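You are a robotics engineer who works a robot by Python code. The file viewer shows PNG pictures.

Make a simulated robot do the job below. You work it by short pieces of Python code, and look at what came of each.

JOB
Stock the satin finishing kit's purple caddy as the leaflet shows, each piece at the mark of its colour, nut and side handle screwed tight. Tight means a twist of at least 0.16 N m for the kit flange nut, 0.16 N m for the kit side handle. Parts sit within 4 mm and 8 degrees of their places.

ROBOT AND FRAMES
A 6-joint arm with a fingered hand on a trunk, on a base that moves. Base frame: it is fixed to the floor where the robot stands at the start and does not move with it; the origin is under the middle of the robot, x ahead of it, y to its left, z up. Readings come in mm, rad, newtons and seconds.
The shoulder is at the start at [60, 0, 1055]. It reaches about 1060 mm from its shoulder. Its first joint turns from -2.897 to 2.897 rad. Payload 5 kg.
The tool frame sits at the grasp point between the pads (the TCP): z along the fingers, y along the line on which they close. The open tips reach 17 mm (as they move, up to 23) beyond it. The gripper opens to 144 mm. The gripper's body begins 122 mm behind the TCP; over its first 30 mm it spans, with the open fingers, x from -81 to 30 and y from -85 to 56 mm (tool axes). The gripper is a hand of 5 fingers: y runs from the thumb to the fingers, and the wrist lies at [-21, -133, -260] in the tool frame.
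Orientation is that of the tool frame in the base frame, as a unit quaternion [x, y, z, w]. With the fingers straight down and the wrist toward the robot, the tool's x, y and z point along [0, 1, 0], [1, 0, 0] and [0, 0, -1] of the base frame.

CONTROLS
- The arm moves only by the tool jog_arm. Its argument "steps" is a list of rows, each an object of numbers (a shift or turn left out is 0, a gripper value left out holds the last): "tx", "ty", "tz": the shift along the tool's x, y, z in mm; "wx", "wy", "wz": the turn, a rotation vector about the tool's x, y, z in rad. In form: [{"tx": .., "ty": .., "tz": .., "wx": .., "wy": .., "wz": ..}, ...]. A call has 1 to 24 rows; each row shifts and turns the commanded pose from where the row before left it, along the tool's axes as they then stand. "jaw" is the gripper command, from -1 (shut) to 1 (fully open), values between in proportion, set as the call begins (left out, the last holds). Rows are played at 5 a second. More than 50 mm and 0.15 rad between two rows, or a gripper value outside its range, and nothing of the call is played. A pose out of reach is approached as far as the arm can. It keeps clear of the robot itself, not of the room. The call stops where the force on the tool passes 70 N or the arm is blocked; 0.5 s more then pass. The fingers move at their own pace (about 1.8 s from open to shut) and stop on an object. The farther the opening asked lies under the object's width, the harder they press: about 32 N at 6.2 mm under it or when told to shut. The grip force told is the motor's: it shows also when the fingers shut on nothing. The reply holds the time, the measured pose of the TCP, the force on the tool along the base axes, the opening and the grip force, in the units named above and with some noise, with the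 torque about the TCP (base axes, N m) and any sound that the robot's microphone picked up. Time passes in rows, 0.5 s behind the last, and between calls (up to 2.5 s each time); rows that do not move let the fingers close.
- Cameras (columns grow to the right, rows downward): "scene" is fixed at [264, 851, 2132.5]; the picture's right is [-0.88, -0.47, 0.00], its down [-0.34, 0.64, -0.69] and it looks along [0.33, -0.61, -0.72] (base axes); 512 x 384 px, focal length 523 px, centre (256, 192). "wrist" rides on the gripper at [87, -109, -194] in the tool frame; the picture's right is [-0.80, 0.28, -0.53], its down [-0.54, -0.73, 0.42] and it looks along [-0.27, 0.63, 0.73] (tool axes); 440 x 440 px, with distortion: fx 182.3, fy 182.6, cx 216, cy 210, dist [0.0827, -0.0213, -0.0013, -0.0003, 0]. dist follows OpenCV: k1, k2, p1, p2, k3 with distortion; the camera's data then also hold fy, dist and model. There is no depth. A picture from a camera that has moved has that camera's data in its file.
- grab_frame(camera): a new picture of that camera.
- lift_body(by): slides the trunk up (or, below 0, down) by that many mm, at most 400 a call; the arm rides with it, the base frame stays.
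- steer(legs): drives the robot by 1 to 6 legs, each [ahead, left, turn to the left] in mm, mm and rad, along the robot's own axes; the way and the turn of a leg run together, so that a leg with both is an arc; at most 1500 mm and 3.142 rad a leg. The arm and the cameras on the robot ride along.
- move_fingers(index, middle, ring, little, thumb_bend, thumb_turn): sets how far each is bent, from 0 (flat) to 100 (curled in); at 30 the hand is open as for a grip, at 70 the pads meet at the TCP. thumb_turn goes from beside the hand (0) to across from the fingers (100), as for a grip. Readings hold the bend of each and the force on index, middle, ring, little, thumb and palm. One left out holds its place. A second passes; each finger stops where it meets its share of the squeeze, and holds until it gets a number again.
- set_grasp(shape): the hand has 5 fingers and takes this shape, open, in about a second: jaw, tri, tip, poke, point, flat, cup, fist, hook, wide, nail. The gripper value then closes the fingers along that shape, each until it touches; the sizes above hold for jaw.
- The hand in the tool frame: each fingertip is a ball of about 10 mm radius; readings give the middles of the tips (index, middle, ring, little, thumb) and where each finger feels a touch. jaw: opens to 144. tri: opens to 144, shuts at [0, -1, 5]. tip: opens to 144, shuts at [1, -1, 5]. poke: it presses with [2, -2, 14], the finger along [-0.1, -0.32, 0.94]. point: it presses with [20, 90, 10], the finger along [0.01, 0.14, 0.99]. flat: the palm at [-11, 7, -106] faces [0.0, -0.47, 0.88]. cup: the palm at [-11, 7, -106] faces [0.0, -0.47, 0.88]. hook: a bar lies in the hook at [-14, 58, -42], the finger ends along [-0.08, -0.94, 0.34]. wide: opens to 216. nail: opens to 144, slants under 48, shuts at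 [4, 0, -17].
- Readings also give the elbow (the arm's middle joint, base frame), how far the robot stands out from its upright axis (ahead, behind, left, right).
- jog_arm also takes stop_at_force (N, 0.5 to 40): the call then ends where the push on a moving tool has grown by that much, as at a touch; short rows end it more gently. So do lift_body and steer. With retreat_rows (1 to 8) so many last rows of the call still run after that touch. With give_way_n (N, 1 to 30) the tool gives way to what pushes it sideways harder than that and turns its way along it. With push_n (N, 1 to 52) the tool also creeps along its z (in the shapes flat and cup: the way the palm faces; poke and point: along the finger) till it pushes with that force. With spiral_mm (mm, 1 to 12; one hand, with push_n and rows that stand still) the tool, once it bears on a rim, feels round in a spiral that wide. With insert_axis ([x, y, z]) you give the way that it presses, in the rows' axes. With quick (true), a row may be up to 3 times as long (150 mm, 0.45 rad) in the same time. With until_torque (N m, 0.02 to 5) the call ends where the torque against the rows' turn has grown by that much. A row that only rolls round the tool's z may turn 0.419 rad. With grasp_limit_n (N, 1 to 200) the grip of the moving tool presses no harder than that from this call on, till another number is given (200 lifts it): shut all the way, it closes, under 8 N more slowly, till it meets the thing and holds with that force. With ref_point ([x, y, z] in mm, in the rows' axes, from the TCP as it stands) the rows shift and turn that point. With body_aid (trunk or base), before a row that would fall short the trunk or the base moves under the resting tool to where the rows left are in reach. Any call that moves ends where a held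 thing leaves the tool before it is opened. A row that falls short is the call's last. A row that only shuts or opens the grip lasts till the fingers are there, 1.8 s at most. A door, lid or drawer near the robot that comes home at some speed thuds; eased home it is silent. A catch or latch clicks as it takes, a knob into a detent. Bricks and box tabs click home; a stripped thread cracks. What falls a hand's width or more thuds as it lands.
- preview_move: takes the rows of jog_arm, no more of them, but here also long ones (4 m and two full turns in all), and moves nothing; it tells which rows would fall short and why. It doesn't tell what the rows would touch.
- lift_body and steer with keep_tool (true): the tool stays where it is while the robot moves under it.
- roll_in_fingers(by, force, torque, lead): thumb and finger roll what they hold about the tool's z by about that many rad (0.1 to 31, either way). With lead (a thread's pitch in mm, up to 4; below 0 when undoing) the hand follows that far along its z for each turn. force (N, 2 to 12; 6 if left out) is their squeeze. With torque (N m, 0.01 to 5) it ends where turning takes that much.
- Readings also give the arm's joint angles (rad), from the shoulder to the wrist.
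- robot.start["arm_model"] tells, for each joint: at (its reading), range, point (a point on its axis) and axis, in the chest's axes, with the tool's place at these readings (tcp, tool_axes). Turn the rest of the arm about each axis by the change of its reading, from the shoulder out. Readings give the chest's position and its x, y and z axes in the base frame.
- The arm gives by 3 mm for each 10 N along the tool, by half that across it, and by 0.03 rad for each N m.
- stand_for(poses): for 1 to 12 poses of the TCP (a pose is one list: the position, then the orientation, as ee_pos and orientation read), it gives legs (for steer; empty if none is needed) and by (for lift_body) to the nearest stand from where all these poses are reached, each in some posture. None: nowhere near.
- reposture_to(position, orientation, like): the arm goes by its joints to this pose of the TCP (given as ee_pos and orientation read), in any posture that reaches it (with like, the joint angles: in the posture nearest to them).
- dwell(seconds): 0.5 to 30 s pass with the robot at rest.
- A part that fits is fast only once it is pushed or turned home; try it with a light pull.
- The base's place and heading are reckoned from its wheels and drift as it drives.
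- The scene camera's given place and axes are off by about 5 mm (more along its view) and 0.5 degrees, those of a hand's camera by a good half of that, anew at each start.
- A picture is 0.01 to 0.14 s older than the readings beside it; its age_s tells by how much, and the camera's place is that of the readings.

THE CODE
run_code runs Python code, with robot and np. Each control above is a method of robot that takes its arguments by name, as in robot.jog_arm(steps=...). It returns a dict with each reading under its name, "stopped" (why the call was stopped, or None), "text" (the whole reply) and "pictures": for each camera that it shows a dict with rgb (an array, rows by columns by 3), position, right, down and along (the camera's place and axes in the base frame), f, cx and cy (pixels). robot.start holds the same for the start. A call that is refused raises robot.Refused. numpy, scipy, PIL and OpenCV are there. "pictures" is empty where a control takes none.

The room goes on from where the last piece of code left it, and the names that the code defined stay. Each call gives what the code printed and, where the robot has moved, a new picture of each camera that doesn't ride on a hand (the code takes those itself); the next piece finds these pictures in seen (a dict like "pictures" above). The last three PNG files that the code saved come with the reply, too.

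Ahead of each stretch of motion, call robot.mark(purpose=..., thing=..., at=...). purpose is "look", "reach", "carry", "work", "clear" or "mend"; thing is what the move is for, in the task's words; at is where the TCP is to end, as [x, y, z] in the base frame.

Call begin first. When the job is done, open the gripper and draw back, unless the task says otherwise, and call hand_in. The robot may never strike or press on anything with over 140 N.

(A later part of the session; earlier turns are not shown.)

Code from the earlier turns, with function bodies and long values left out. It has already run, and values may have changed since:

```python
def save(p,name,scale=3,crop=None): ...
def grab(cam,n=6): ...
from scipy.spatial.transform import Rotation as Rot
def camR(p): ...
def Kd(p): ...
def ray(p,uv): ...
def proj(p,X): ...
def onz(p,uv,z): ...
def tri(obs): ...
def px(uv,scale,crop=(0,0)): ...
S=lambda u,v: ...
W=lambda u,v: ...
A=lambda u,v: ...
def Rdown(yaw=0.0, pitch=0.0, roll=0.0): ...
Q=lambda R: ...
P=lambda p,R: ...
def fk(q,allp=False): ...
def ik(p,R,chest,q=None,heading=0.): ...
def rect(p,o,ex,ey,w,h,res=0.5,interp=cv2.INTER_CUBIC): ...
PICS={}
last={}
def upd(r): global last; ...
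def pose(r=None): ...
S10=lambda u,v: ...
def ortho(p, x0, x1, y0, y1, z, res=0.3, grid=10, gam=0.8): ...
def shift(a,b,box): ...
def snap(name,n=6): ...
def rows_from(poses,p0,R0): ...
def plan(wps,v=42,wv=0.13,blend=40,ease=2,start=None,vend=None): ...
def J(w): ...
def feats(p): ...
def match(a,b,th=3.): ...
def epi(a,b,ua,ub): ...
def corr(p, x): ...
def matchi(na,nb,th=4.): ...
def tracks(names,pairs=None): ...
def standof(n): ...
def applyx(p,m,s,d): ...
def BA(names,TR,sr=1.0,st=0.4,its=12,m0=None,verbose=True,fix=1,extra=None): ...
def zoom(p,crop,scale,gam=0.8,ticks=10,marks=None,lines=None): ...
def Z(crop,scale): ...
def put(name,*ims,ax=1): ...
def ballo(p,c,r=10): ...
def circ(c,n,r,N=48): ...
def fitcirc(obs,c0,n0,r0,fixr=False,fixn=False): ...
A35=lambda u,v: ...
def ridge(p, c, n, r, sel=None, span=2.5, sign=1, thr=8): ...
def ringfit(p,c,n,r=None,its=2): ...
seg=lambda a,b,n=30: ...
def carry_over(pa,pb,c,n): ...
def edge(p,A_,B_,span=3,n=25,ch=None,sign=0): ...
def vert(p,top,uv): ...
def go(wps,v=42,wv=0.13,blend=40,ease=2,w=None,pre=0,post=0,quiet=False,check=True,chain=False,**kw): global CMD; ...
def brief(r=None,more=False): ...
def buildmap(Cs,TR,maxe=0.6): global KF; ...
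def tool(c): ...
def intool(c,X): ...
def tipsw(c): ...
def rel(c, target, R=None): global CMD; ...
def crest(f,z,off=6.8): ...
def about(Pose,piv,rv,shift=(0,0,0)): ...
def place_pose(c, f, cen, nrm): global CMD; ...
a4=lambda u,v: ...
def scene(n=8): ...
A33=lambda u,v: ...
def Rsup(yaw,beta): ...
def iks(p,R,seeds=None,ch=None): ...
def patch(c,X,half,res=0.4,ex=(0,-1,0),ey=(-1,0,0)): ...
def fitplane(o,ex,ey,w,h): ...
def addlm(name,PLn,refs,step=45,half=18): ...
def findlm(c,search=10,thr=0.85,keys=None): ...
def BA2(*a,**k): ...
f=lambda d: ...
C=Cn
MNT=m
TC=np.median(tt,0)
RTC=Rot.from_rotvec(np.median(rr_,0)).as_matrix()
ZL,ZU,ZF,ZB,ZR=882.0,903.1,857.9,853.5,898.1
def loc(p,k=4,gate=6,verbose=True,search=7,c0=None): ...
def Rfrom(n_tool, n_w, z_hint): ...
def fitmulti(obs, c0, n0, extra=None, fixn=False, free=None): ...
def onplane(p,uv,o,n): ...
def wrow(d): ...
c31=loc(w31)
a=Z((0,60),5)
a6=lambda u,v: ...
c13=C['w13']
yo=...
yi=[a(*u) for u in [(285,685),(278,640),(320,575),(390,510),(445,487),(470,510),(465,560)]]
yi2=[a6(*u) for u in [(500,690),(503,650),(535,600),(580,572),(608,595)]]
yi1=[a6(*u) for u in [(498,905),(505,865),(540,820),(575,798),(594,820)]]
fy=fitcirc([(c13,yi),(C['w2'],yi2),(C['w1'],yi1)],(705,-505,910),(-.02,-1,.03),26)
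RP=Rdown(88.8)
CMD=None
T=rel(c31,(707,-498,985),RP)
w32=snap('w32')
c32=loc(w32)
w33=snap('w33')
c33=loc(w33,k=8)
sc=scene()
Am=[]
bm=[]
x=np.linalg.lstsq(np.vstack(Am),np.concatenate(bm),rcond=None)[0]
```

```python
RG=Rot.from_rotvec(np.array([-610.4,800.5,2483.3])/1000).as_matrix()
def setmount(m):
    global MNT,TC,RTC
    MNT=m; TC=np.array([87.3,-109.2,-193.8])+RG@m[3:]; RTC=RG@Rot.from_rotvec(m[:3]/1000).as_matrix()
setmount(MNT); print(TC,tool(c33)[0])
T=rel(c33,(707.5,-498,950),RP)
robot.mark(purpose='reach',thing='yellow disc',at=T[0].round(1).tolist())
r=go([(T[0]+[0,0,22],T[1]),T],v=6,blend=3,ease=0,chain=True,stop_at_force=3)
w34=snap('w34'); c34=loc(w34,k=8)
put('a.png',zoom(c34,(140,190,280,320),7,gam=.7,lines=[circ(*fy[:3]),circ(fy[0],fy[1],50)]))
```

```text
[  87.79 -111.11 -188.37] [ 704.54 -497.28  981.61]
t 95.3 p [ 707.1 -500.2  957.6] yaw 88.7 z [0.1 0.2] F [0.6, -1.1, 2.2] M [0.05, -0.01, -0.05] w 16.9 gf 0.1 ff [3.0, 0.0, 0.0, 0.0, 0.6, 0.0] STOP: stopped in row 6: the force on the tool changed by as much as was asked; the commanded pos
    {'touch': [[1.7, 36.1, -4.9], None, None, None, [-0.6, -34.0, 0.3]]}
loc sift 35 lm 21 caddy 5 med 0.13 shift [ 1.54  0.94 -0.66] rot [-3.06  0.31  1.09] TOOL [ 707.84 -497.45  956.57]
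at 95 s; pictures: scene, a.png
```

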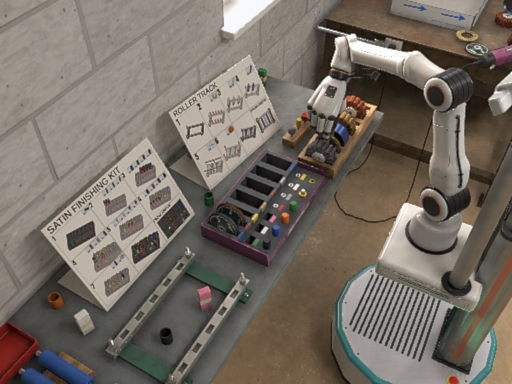

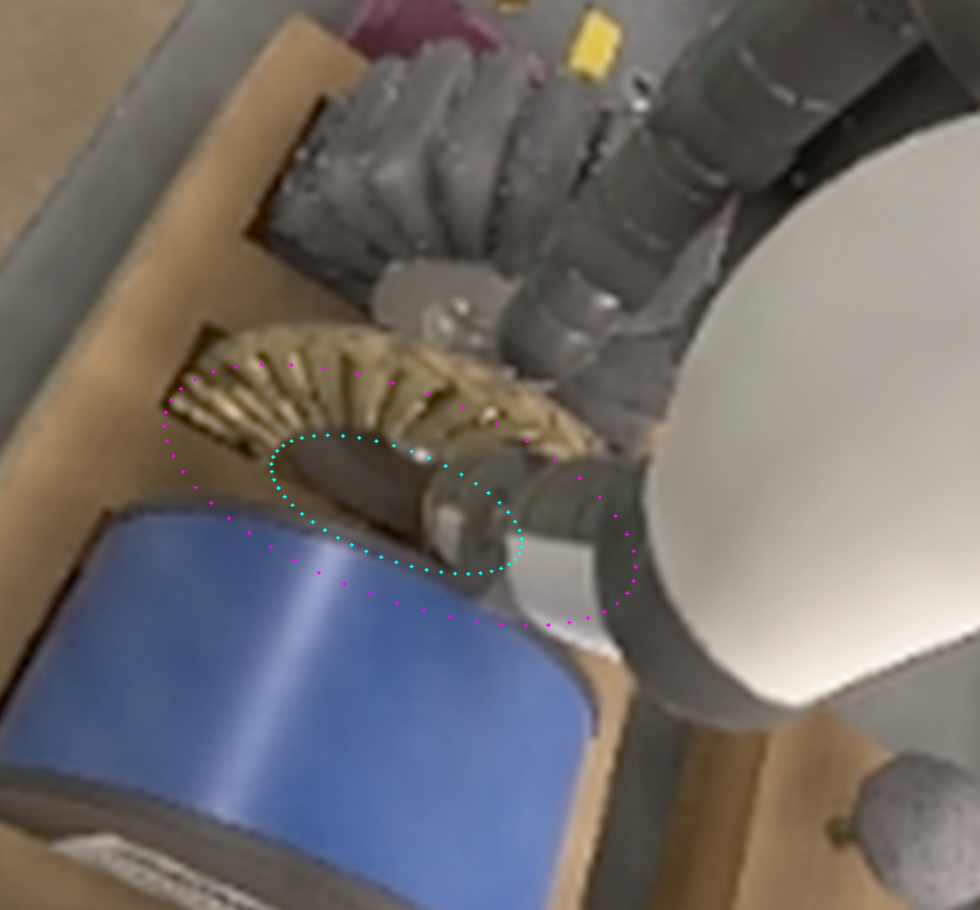

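```python
CMD=None; T=rel(c34,(707.5,-499,949.5),RP)
r=go([T],v=3,ease=0,w=9.5,pre=1,chain=True,stop_at_force=4)
r=upd(robot.jog_arm(steps=[{'tx':0.}]*3,jaw=-1,grasp_limit_n=18)); brief(more=True)
w35=snap('w35'); c35=loc(w35,k=8)
put('a.png',zoom(c35,(140,190,280,320),7,gam=.7,lines=[circ(*fy[:3]),circ(fy[0],fy[1],50)]))
```

```text
t 97.0 p [ 706.  -500.6  955.7] yaw 88.7 z [0.1 0.1] F [-0.3, -0.3, 1.8] M [0.03, -0.01, -0.01] w 10.4 gf 12.0 ff [9.3, 0.0, 0.0, 0.1, 9.8, 0.0] STOP: stopped in row 4: the force on the tool changed by as much as was asked; the commanded pos
    {'touch': [[1.6, 4.6, 4.9], None, None, None, [1.4, -3.5, 4.4]]}
t 97.7 p [ 706.3 -500.9  955.6] yaw 89.0 z [-0.2  0. ] F [-1.0, -1.0, 1.1] M [0.01, 0.04, -0.01] w 10.3 gf 17.9 ff [15.4, 0.1, 0.1, 0.1, 15.3, 0.0] STOP: 
    {'mean force': [0.07, -0.38, 1.78], 'touch': [[2.1, 5.1, 3.4], None, None, None, [1.6, -3.8, 3.6]]}
   tips [[1.6, 12.4, 5.0], [-11.6, -2.9, -83.0], [-36.2, -5.8, -92.7], [-52.7, -8.1, -99.9], [1.0, -13.0, 2.9]] bend [70.0, 100.0, 100.0, 100.0, 68.0, 100.0] q [0.487, 0.192, 0.0, 1.665, -0.079, 1.965, -2.758] base [215.0, -394.9, -0.001] chest [215.7, -393.9, 956.2]
loc sift 35 lm 30 caddy 5 med 0.11 shift [ 0.86  0.17 -0.95] rot [1.39 0.59 2.44] TOOL [ 707.87 -497.91  955.77]
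at 98 s; pictures: scene, a.png
```

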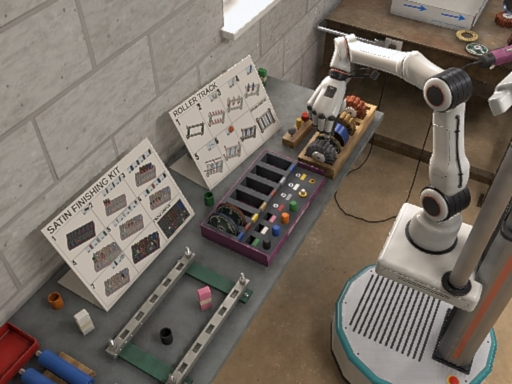

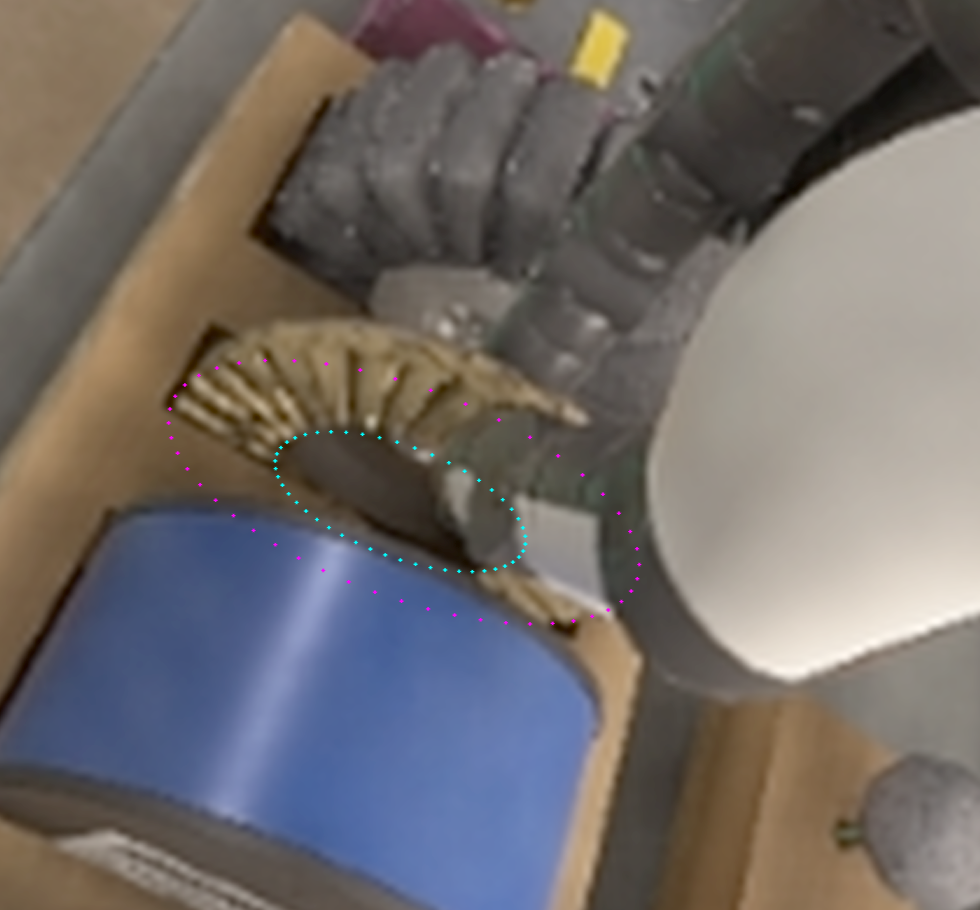

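```python
r=upd(robot.jog_arm(steps=[{'tx':0.}]*2,jaw=J(13.5))); brief(more=True)
if last['finger forces'][0]<1 and last['finger forces'][4]<1:
    CMD=None; T=rel(c35,(707.5,-498.3,948.5),RP)
    r=go([T],v=2.5,ease=0,chain=True,stop_at_force=4); brief(more=True)
```

```text
t 98.3 p [ 706.3 -501.   955.6] yaw 89.0 z [-0.2 -0.1] F [0.0, 0.0, 1.0] M [0.0, 0.03, -0.01] w 12.2 gf 0.0 ff [1.1, 0.1, 0.0, 0.0, 1.0, 0.1] STOP: 
    {'mean force': [-0.24, 0.11, 2.11], 'touch': [[2.3, 4.4, 4.8], None, None, None, [0.4, -3.4, 4.0]]}
   tips [[2.0, 14.6, 4.9], [-11.6, -2.9, -83.0], [-36.2, -5.8, -92.7], [-52.7, -8.1, -99.9], [-0.4, -14.8, 3.8]] bend [68.0, 100.0, 100.0, 100.0, 67.0, 100.0] q [0.487, 0.192, 0.0, 1.667, -0.079, 1.965, -2.758] base [215.0, -394.9, -0.001] chest [215.8, -393.9, 956.2]
at 98 s; pictures: scene
```

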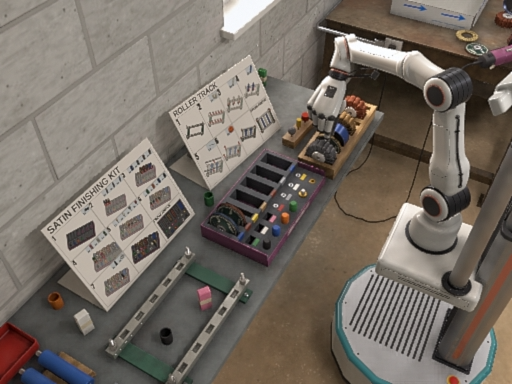

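```python
CMD=None; T=rel(c35,(707.5,-498.3,949),RP)
r=go([T],v=2.5,ease=0,chain=True,stop_at_force=5); brief(more=True)
r=upd(robot.jog_arm(steps=[{'tx':0.}]*3,jaw=-1,grasp_limit_n=18)); brief(more=True)
w36=snap('w36'); c36=loc(w36,k=8)
put('a.png',zoom(c36,(140,190,280,320),7,gam=.7,lines=[circ(*fy[:3]),circ(fy[0],fy[1],50)]))
```

```text
t 99.4 p [ 706.3 -501.5  949.9] yaw 89.0 z [-0.  -0.2] F [0.1, -2.2, 1.9] M [0.12, 0.02, -0.02] w 15.2 gf 0.1 ff [5.7, 0.0, 0.0, 0.0, 2.2, 0.1] STOP: 
    {'touch': [[1.0, 37.1, -19.1], None, None, None, [0.6, -11.2, 0.9]]}
t 99.4 p [ 706.3 -501.5  949.9] yaw 89.0 z [-0.  -0.2] F [0.1, -2.2, 1.9] M [0.12, 0.02, -0.02] w 15.2 gf 0.1 ff [5.7, 0.0, 0.0, 0.0, 2.2, 0.1] STOP: 
    {'touch': [[1.0, 37.1, -19.1], None, None, None, [0.6, -11.2, 0.9]]}
   tips [[2.1, 13.4, 4.0], [-11.6, -2.9, -83.0], [-36.2, -5.8, -92.7], [-52.7, -8.1, -99.9], [0.9, -14.4, 3.0]] bend [69.0, 100.0, 100.0, 100.0, 66.0, 100.0] q [0.485, 0.19, 0.0, 1.682, -0.068, 1.939, -2.754] base [215.0, -394.9, -0.001] chest [215.8, -394.0, 956.1]
t 100.7 p [ 706.6 -501.1  949.6] yaw 89.0 z [-0.  -0.2] F [0.1, -0.7, 0.5] M [0.03, 0.0, -0.02] w 13.7 gf 17.8 ff [13.1, 0.0, 0.1, 0.1, 13.6, 0.1] STOP: 
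    {'mean force': [0.21, -0.94, 0.5], 'touch': [[2.3, 5.1, 3.6], None, None, None, [1.2, -4.2, 2.6]]}
   tips [[1.4, 11.6, 3.9], [-12.6, -3.8, -82.6], [-36.5, -7.5, -92.5], [-52.2, -7.8, -99.6], [0.4, -13.0, 3.6]] bend [70.0, 100.0, 100.0, 100.0, 67.0, 100.0] q [0.485, 0.188, 0.0, 1.684, -0.066, 1.936, -2.751] base [215.0, -394.9, -0.001] chest [215.9, -393.9, 956.2]
loc sift 29 lm 27 caddy 4 med 0.11 shift [ 1.01  0.4  -0.63] rot [-1.39  2.97  2.06] TOOL [ 707.19 -497.67  948.96]
at 101 s; pictures: scene, a.png
```

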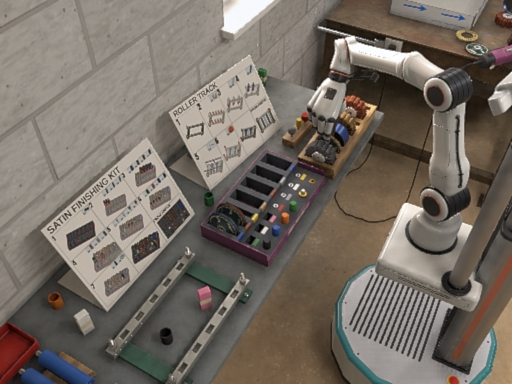

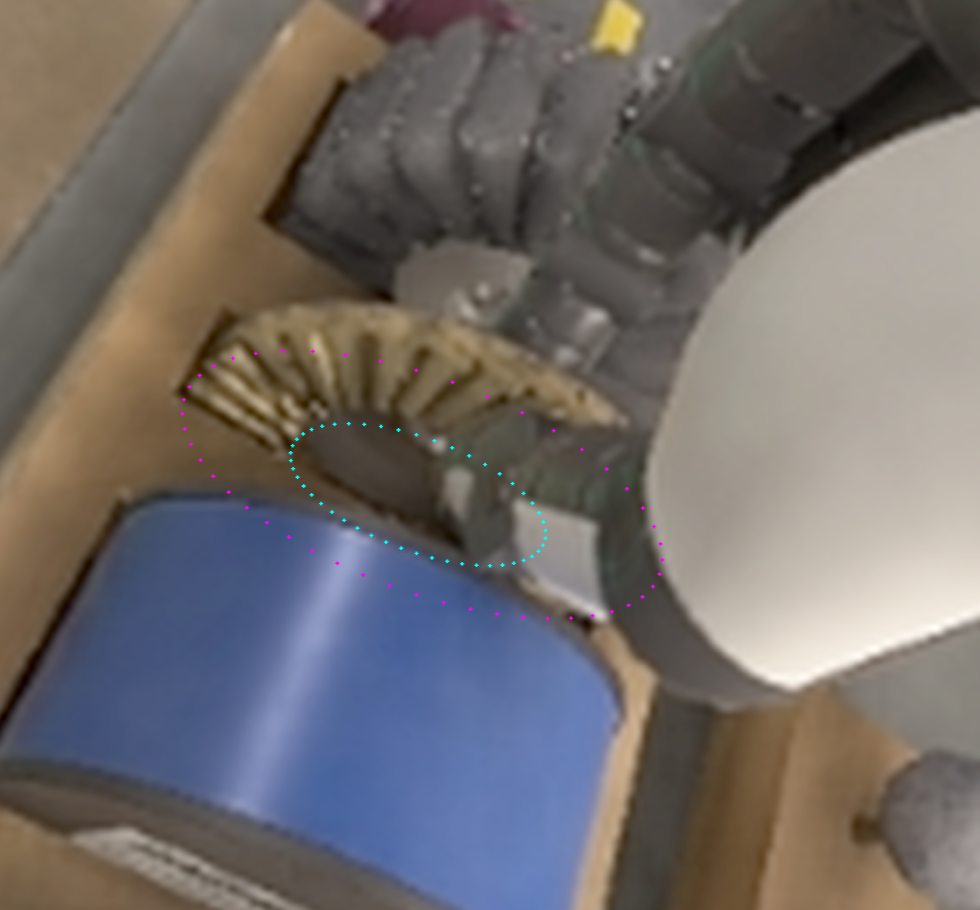

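```python
CMD=None; T=rel(c36,(838.1,-87,1003),Rdown(88.4)); p0=CMD[0]
robot.mark(purpose='carry',thing='yellow disc',at=T[0].round(1).tolist())
r=go([(p0+[0,0,50],CMD[1])],v=16,ease=2,chain=True)
if not r['stopped']:
    r=go([(p0+[0,0,122],CMD[1]),(T[0]+[-10,-40,68],T[1]),(T[0]+[0,0,30],T[1]),T],v=42,blend=18,chain=True); brief(more=True)
w37=snap('w37'); c37=loc(w37); sc=scene()
fy36=(np.array([707,-504.2,907.]),np.array([-.02,-1,.035]))
cc_,nn_=carry_over(c36,c37,*fy36)
put('a.png',zoom(c37,(140,190,280,330),7,gam=.7,lines=[circ(cc_,nn_,26.8),circ(cc_,nn_,50)]),zoom(c36,(140,190,280,330),7,gam=.7,lines=[circ(*fy36,26.8),circ(*fy36,50)])); print(cc_,nn_)
put('b.png',zoom(sc,(205,150,285,240),9,gam=.7))
```

```text
t 102.5 p [ 706.  -500.3  999.8] yaw 89.0 z [-0.  -0.2] F [0.8, 1.1, -1.4] M [-0.01, 0.0, 0.0] w 13.6 gf 18.4 ff [13.0, 0.1, 0.0, 0.0, 12.9, 0.0] STOP: 
    {'touch': [[2.6, 5.8, 4.4], None, None, None, [0.5, -3.9, 3.6]]}
t 106.6 p [ 837.5  -87.8 1002.7] yaw 88.6 z [-0.1 -0.1] F [-0.2, 0.5, -1.1] M [0.0, 0.01, 0.01] w 13.7 gf 17.9 ff [13.5, 0.1, 0.0, 0.0, 13.3, 0.0] STOP: 
    {'touch': [[2.8, 4.5, 4.1], None, None, None, [1.2, -3.8, 3.0]]}
t 106.6 p [ 837.5  -87.8 1002.7] yaw 88.6 z [-0.1 -0.1] F [-0.2, 0.5, -1.1] M [0.0, 0.01, 0.01] w 13.7 gf 17.9 ff [13.5, 0.1, 0.0, 0.0, 13.3, 0.0] STOP: 
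    {'touch': [[2.8, 4.5, 4.1], None, None, None, [1.2, -3.8, 3.0]]}
   tips [[1.4, 11.6, 3.9], [-11.9, -2.8, -83.3], [-35.9, -6.7, -92.3], [-52.2, -7.8, -99.6], [0.4, -13.0, 3.6]] bend [70.0, 100.0, 100.0, 100.0, 67.0, 100.0] q [-0.29, 0.459, 0.0, 1.183, 0.161, 1.583, -1.829] base [215.0, -394.9, -0.001] chest [216.8, -392.4, 955.3]
loc sift 15 lm 9 caddy 7 med 0.05 shift [ 0.12  0.44 -0.53] rot [ 0.45 -0.81 -1.14] TOOL [ 838.03  -86.35 1003.38]
[837.7  -92.73 961.4 ] [-0.02 -1.    0.03]
at 107 s; pictures: scene, a.png, b.png
```

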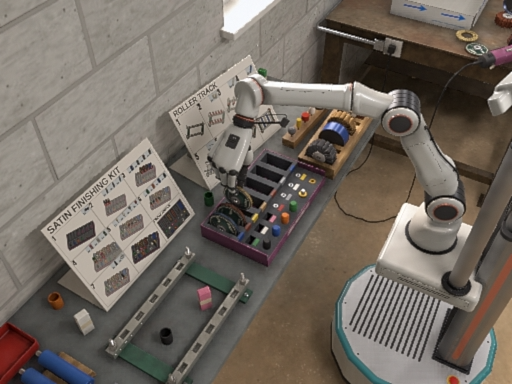

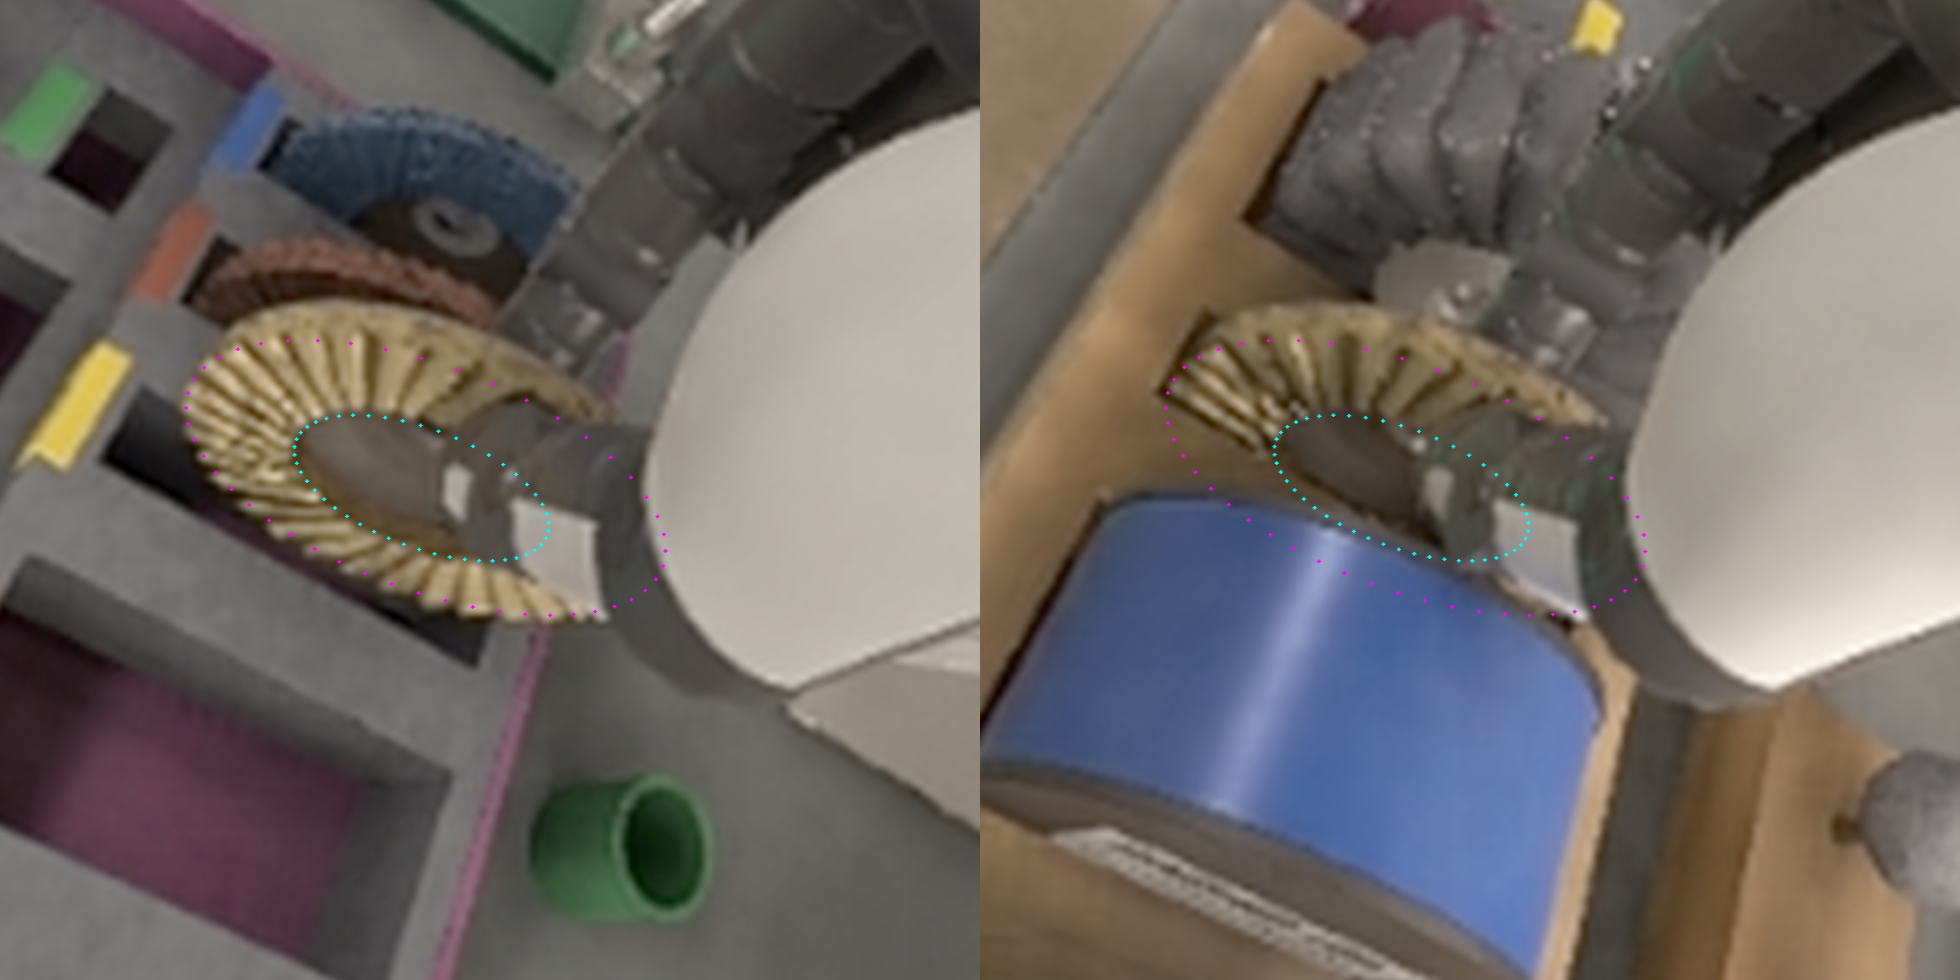

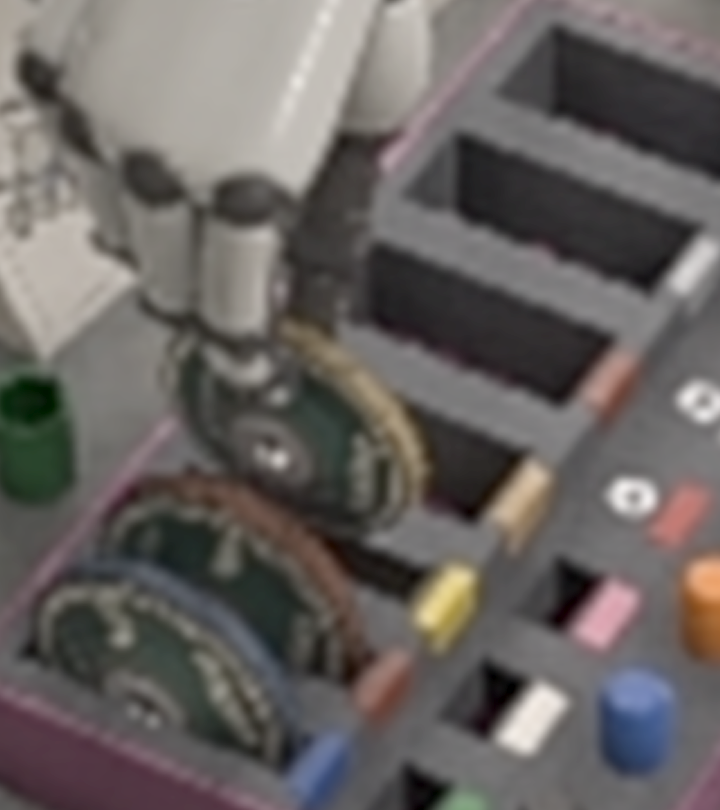

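```python
T=rel(c37,(838.5,-87.9,996),Rdown(88.35))
robot.mark(purpose='carry',thing='yellow disc',at=(T[0]+[0,0,-49]).round(1).tolist())
r=go([T,(T[0]+[0,0,-52],T[1])],v=5,blend=2,ease=0,chain=True,stop_at_force=6); brief(more=True)
w38=snap('w38'); c38=loc(w38); sc=scene()
put('a.png',zoom(c38,(140,190,280,330),7,gam=.7),zoom(sc,(205,150,285,240),9,gam=.7))
```

```text
t 107.9 p [837.5 -90.6 996.8] yaw 88.5 z [0. 0.] F [0.1, 0.2, 0.5] M [-0.02, 0.0, -0.01] w 13.8 gf 17.3 ff [14.3, 0.1, 0.0, 0.1, 14.2, 0.0] STOP: stopped in row 4: the force on the tool changed by as much as was asked; the commanded pos
    {'touch': [[1.8, 5.0, 4.5], None, None, None, [1.0, -4.0, 2.7]]}
t 107.9 p [837.5 -90.6 996.8] yaw 88.5 z [0. 0.] F [0.1, 0.2, 0.5] M [-0.02, 0.0, -0.01] w 13.8 gf 17.3 ff [14.3, 0.1, 0.0, 0.1, 14.2, 0.0] STOP: stopped in row 4: the force on the tool changed by as much as was asked; the commanded pos
    {'touch': [[1.8, 5.0, 4.5], None, None, None, [1.0, -4.0, 2.7]]}
   tips [[1.4, 11.6, 3.9], [-11.9, -2.8, -83.3], [-35.9, -6.7, -92.3], [-52.2, -7.8, -99.6], [0.4, -13.0, 3.6]] bend [70.0, 100.0, 100.0, 100.0, 67.0, 100.0] q [-0.284, 0.456, 0.0, 1.204, 0.175, 1.564, -1.838] base [215.0, -394.9, -0.001] chest [216.7, -392.4, 955.2]
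loc sift 15 lm 9 caddy 7 med 0.09 shift [1.6  0.69 0.71] rot [-2.22 -1.56  0.66] TOOL [838.53 -88.3  996.58]
at 108 s; pictures: scene, a.png
```

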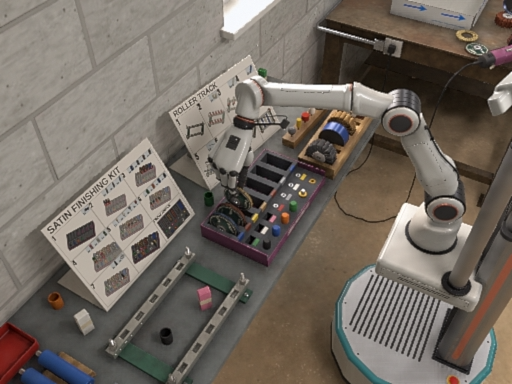

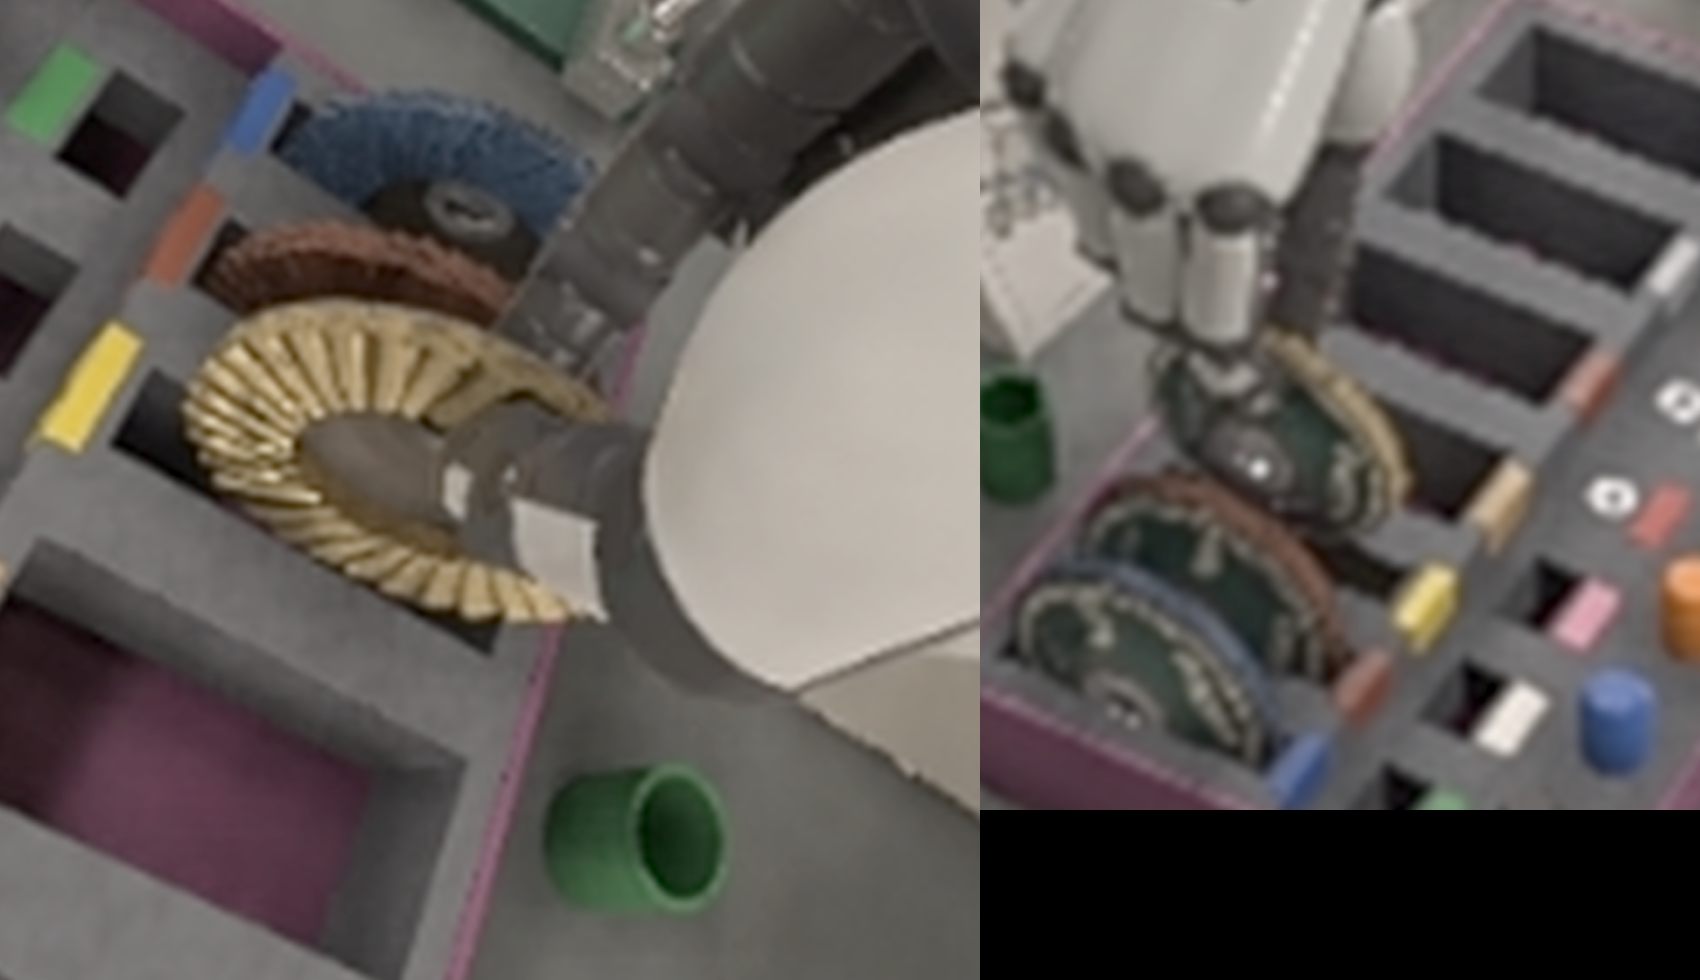

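```python
CMD=None
wp=[rel(c38,p) for p in [(838.5,-85.4,997.5),(838.5,-85.4,988),(838.5,-87.2,978),(838.5,-87.2,948)]]
r=go(wp,v=5,blend=1,ease=0,chain=True,stop_at_force=6); brief(more=True)
w39=snap('w39'); c39=loc(w39); sc=scene()
put('a.png',zoom(c39,(140,190,280,330),7,gam=.7),zoom(sc,(205,150,285,240),9,gam=.7))
```

```text
t 109.0 p [838.4 -87.4 996.7] yaw 88.5 z [-0.1  0. ] F [0.2, -0.5, -0.6] M [-0.01, 0.01, 0.0] w 13.4 gf 18.3 ff [13.0, 0.0, 0.1, 0.0, 12.9, 0.1] STOP: stopped in row 3: the force on the tool changed by as much as was asked; the commanded pos
    {'touch': [[2.4, 4.9, 3.7], None, None, None, [0.8, -3.4, 4.1]]}
t 109.0 p [838.4 -87.4 996.7] yaw 88.5 z [-0.1  0. ] F [0.2, -0.5, -0.6] M [-0.01, 0.01, 0.0] w 13.4 gf 18.3 ff [13.0, 0.0, 0.1, 0.0, 12.9, 0.1] STOP: stopped in row 3: the force on the tool changed by as much as was asked; the commanded pos
    {'touch': [[2.4, 4.9, 3.7], None, None, None, [0.8, -3.4, 4.1]]}
   tips [[1.4, 11.6, 3.9], [-11.9, -2.8, -83.3], [-35.9, -6.7, -92.3], [-52.2, -7.8, -99.6], [0.4, -13.0, 3.6]] bend [70.0, 100.0, 100.0, 100.0, 68.0, 100.0] q [-0.29, 0.461, 0.0, 1.199, 0.175, 1.562, -1.833] base [215.0, -394.9, -0.001] chest [216.9, -392.3, 955.1]
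loc sift 13 lm 9 caddy 7 med 0.09 shift [ 0.8   0.75 -0.89] rot [ 0.53 -4.11  0.4 ] TOOL [838.95 -85.32 995.29]
at 109 s; pictures: scene, a.png
```

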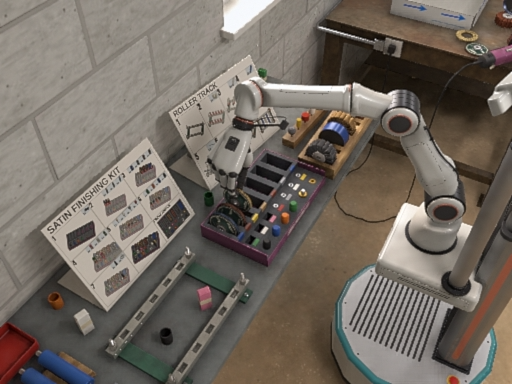

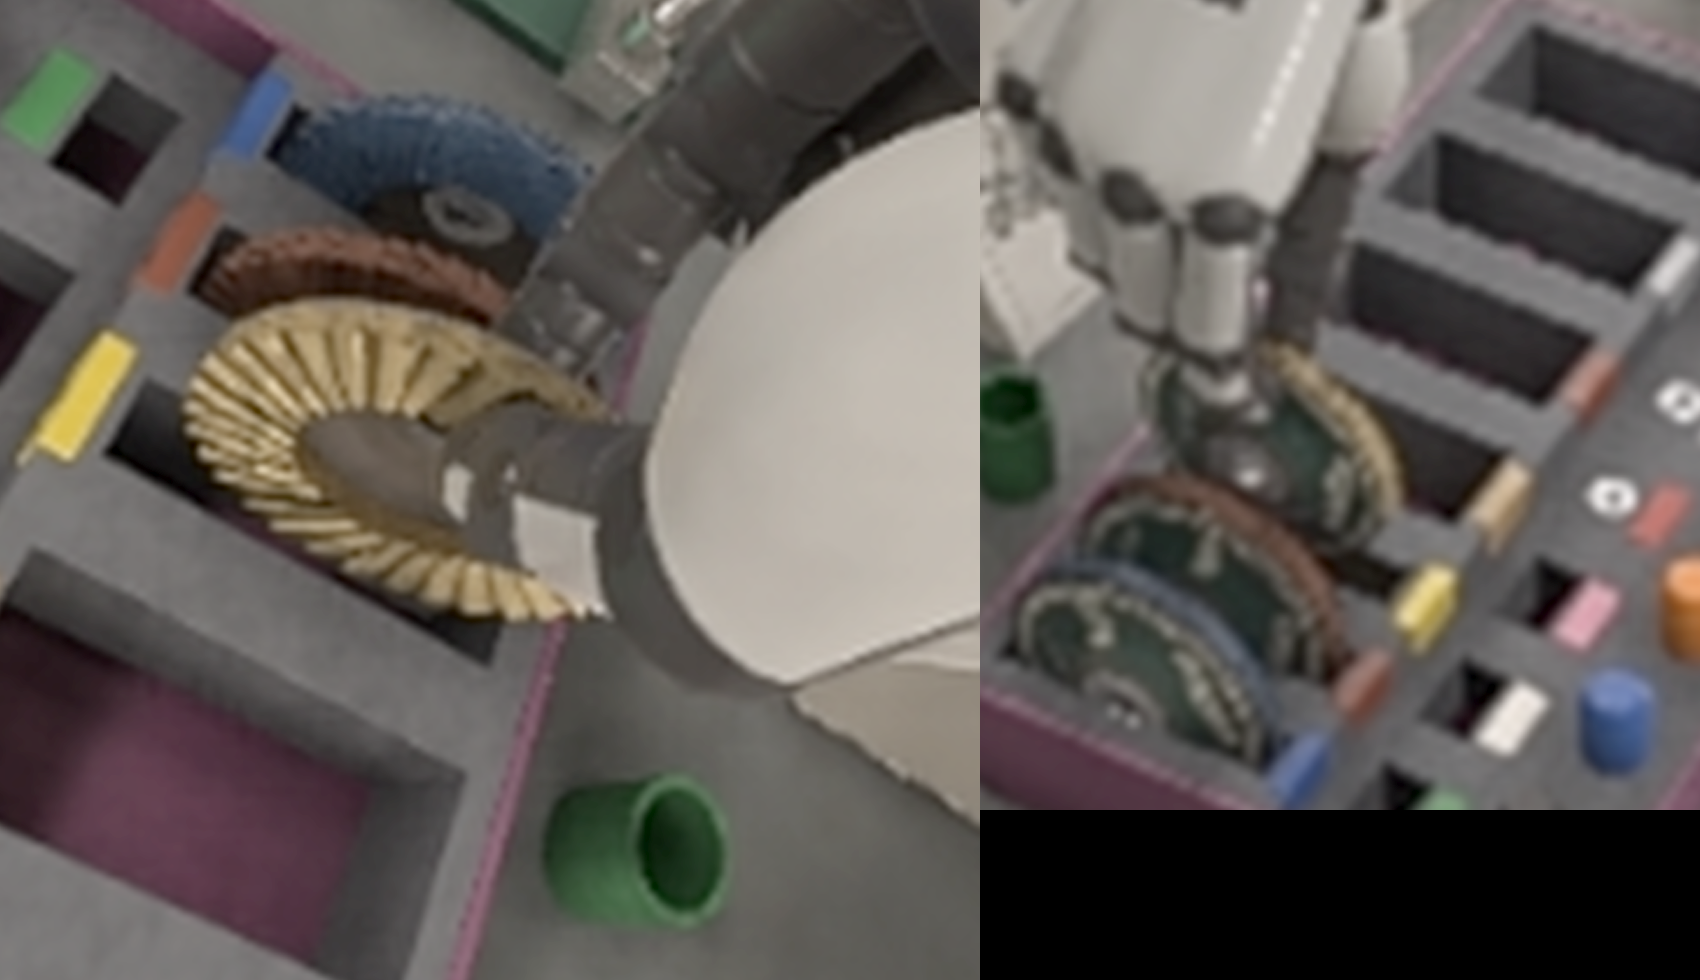

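```python
a=Z((140,190),7)
yo=[a(*u) for u in [(186,410),(195,450),(230,492),(280,535),(350,578),(430,608),(500,620),(570,618),(215,360),(260,342)]]
yi=[a(*u) for u in [(297,450),(310,425),(360,413),(420,422),(325,500),(380,535),(440,555)]]
for nm,c in(('w39',c39),('w38',c38)):
    g=fitmulti([(c,yo,0,50,1),(c,yi,0,26.5,1)],tool(c)[0]+[0,-6,-42],(-.03,-1,.04)); print(nm,g,intool(c,g[0]))
    print('   right edge',np.median(edge(c,(795,-97,ZU),(880,-99.4,ZU),n=14),0))
print([np.median(edge(C[n],(795,-76.6,ZU),(880,-79,ZU),n=14),0) for n in('w7','w22')],[np.median(edge(C[n],(795,-97,ZU),(880,-99.4,ZU),n=14),0) for n in('w7','w22')])
print('rack',[np.median(edge(c,(665,-508,ZR),(680,-508.3,ZR),n=8),0) for c in(C['w13'],c33,c36)])
put('a.png',zoom(c39,(145,225,235,295),14,gam=.6,lines=[circ(g[0]+tool(c39)[0]-tool(c38)[0],g[1],50),seg((786,-96.7,ZU),(890,-99.7,ZU))]))
sc=scene(12); put('b.png',zoom(sc,(215,180,265,225),20,gam=.55,lines=[seg((786,-96.7,ZU),(890,-99.7,ZU)),seg((786,-76.4,ZU),(890,-79.4,ZU))]))
```

```text
w39 (array([839.11, -91.41, 952.71]), array([-0.03, -1.  ,  0.07]), array([ 0.1,  0.3, -0.3, -0.1,  0.4,  0.5,  0.3, -0.1, -0.1, -0.3, -0.1,  0.2,  0. , -0.1, -0.3, -0.4, -0.5,  0. , -0. ])) [-0.42 -6.01 42.59]
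   right edge [837.56 -97.62 903.1 ]
w38 (array([838.77, -94.34, 953.98]), array([-0.03, -1.  ,  0.07]), array([ 0.1,  0.3, -0.3, -0.1,  0.4,  0.5,  0.3, -0.1, -0.1, -0.3, -0.1,  0.2,  0. , -0.1, -0.3, -0.4, -0.5,  0. , -0. ])) [-0.42 -6.01 42.6 ]
   right edge [837.77 -96.66 903.1 ]
[array([837.48, -77.93, 903.1 ]), array([837.47, -78.3 , 903.1 ])] [array([837.58, -97.88, 903.1 ]), array([837.5, -98.2, 903.1])]
rack [array([ 673.39, -506.38,  898.1 ]), array([ 672.62, -505.49,  898.1 ]), array([ 672.68, -505.59,  898.1 ])]
at 109 s; pictures: a.png, b.png
```

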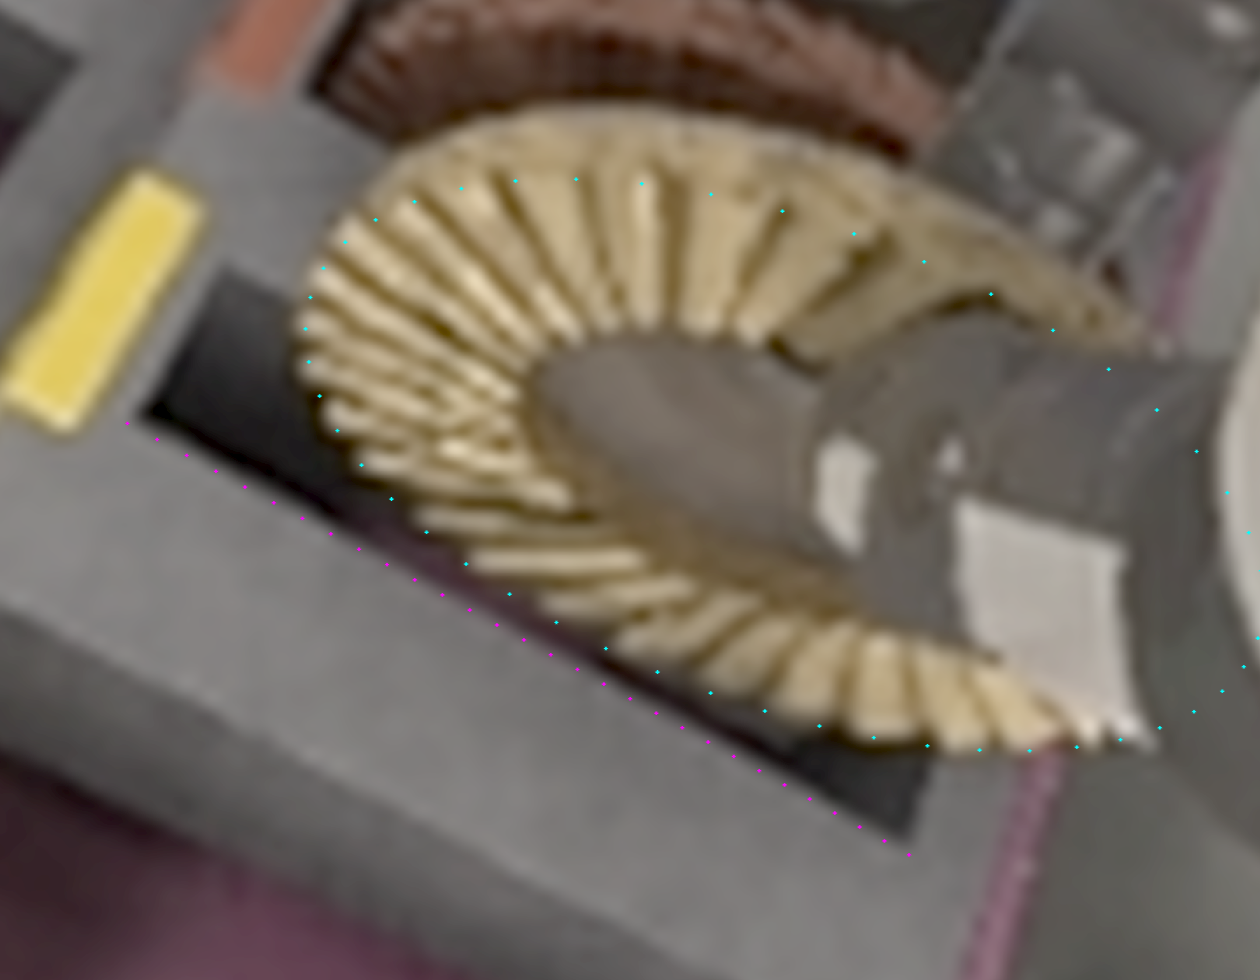

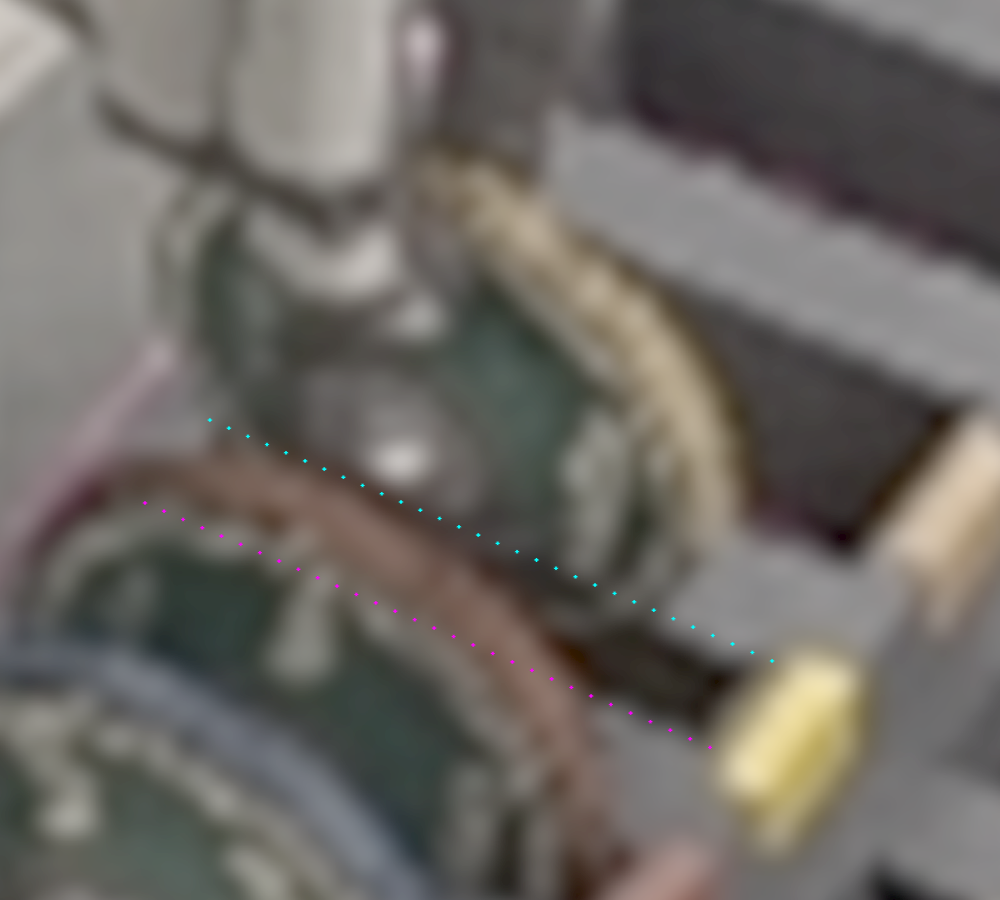

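```python
CMD=None
Rn=Rot.from_euler('x',1.6,degrees=True).as_matrix()@tool(c39)[1]
wp=[rel(c39,p,Rn) for p in [(838.5,-84.6,998),(838.5,-84.4,988),(838.5,-88.0,978),(838.5,-88.0,947)]]
r=go(wp,v=5,wv=.02,blend=1,ease=0,chain=True,stop_at_force=6); brief(more=True)
w40=snap('w40'); c40=loc(w40); sc=scene()
put('a.png',zoom(c40,(140,190,280,330),7,gam=.7),zoom(sc,(205,150,285,240),9,gam=.7))
```

```text
t 111.5 p [836.9 -90.8 968.6] yaw 87.9 z [-0.2  1.6] F [-1.0, -0.7, 0.8] M [-0.06, -0.04, 0.0] w 13.6 gf 17.6 ff [13.3, 0.0, 0.0, 0.0, 14.4, 0.1] STOP: stopped in row 10: the force on the tool changed by as much as was asked; the commanded po
    {'touch': [[1.4, 5.4, 4.4], None, None, None, [0.9, -4.8, 4.0]]}
t 111.5 p [836.9 -90.8 968.6] yaw 87.9 z [-0.2  1.6] F [-1.0, -0.7, 0.8] M [-0.06, -0.04, 0.0] w 13.6 gf 17.6 ff [13.3, 0.0, 0.0, 0.0, 14.4, 0.1] STOP: stopped in row 10: the force on the tool changed by as much as was asked; the commanded po
    {'touch': [[1.4, 5.4, 4.4], None, None, None, [0.9, -4.8, 4.0]]}
   tips [[1.4, 11.6, 3.9], [-11.9, -2.8, -83.3], [-35.9, -6.7, -92.3], [-52.2, -7.8, -99.6], [0.4, -13.0, 3.6]] bend [70.0, 100.0, 100.0, 100.0, 68.0, 100.0] q [-0.274, 0.45, 0.0, 1.288, 0.25, 1.485, -1.864] base [215.0, -394.9, -0.001] chest [216.8, -392.5, 955.1]
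loc sift 16 lm 7 caddy 6 med 0.06 shift [ 0.21 -0.93 -0.22] rot [ 2.31 -0.63  0.13] TOOL [837.95 -88.57 969.53]
at 112 s; pictures: scene, a.png
```

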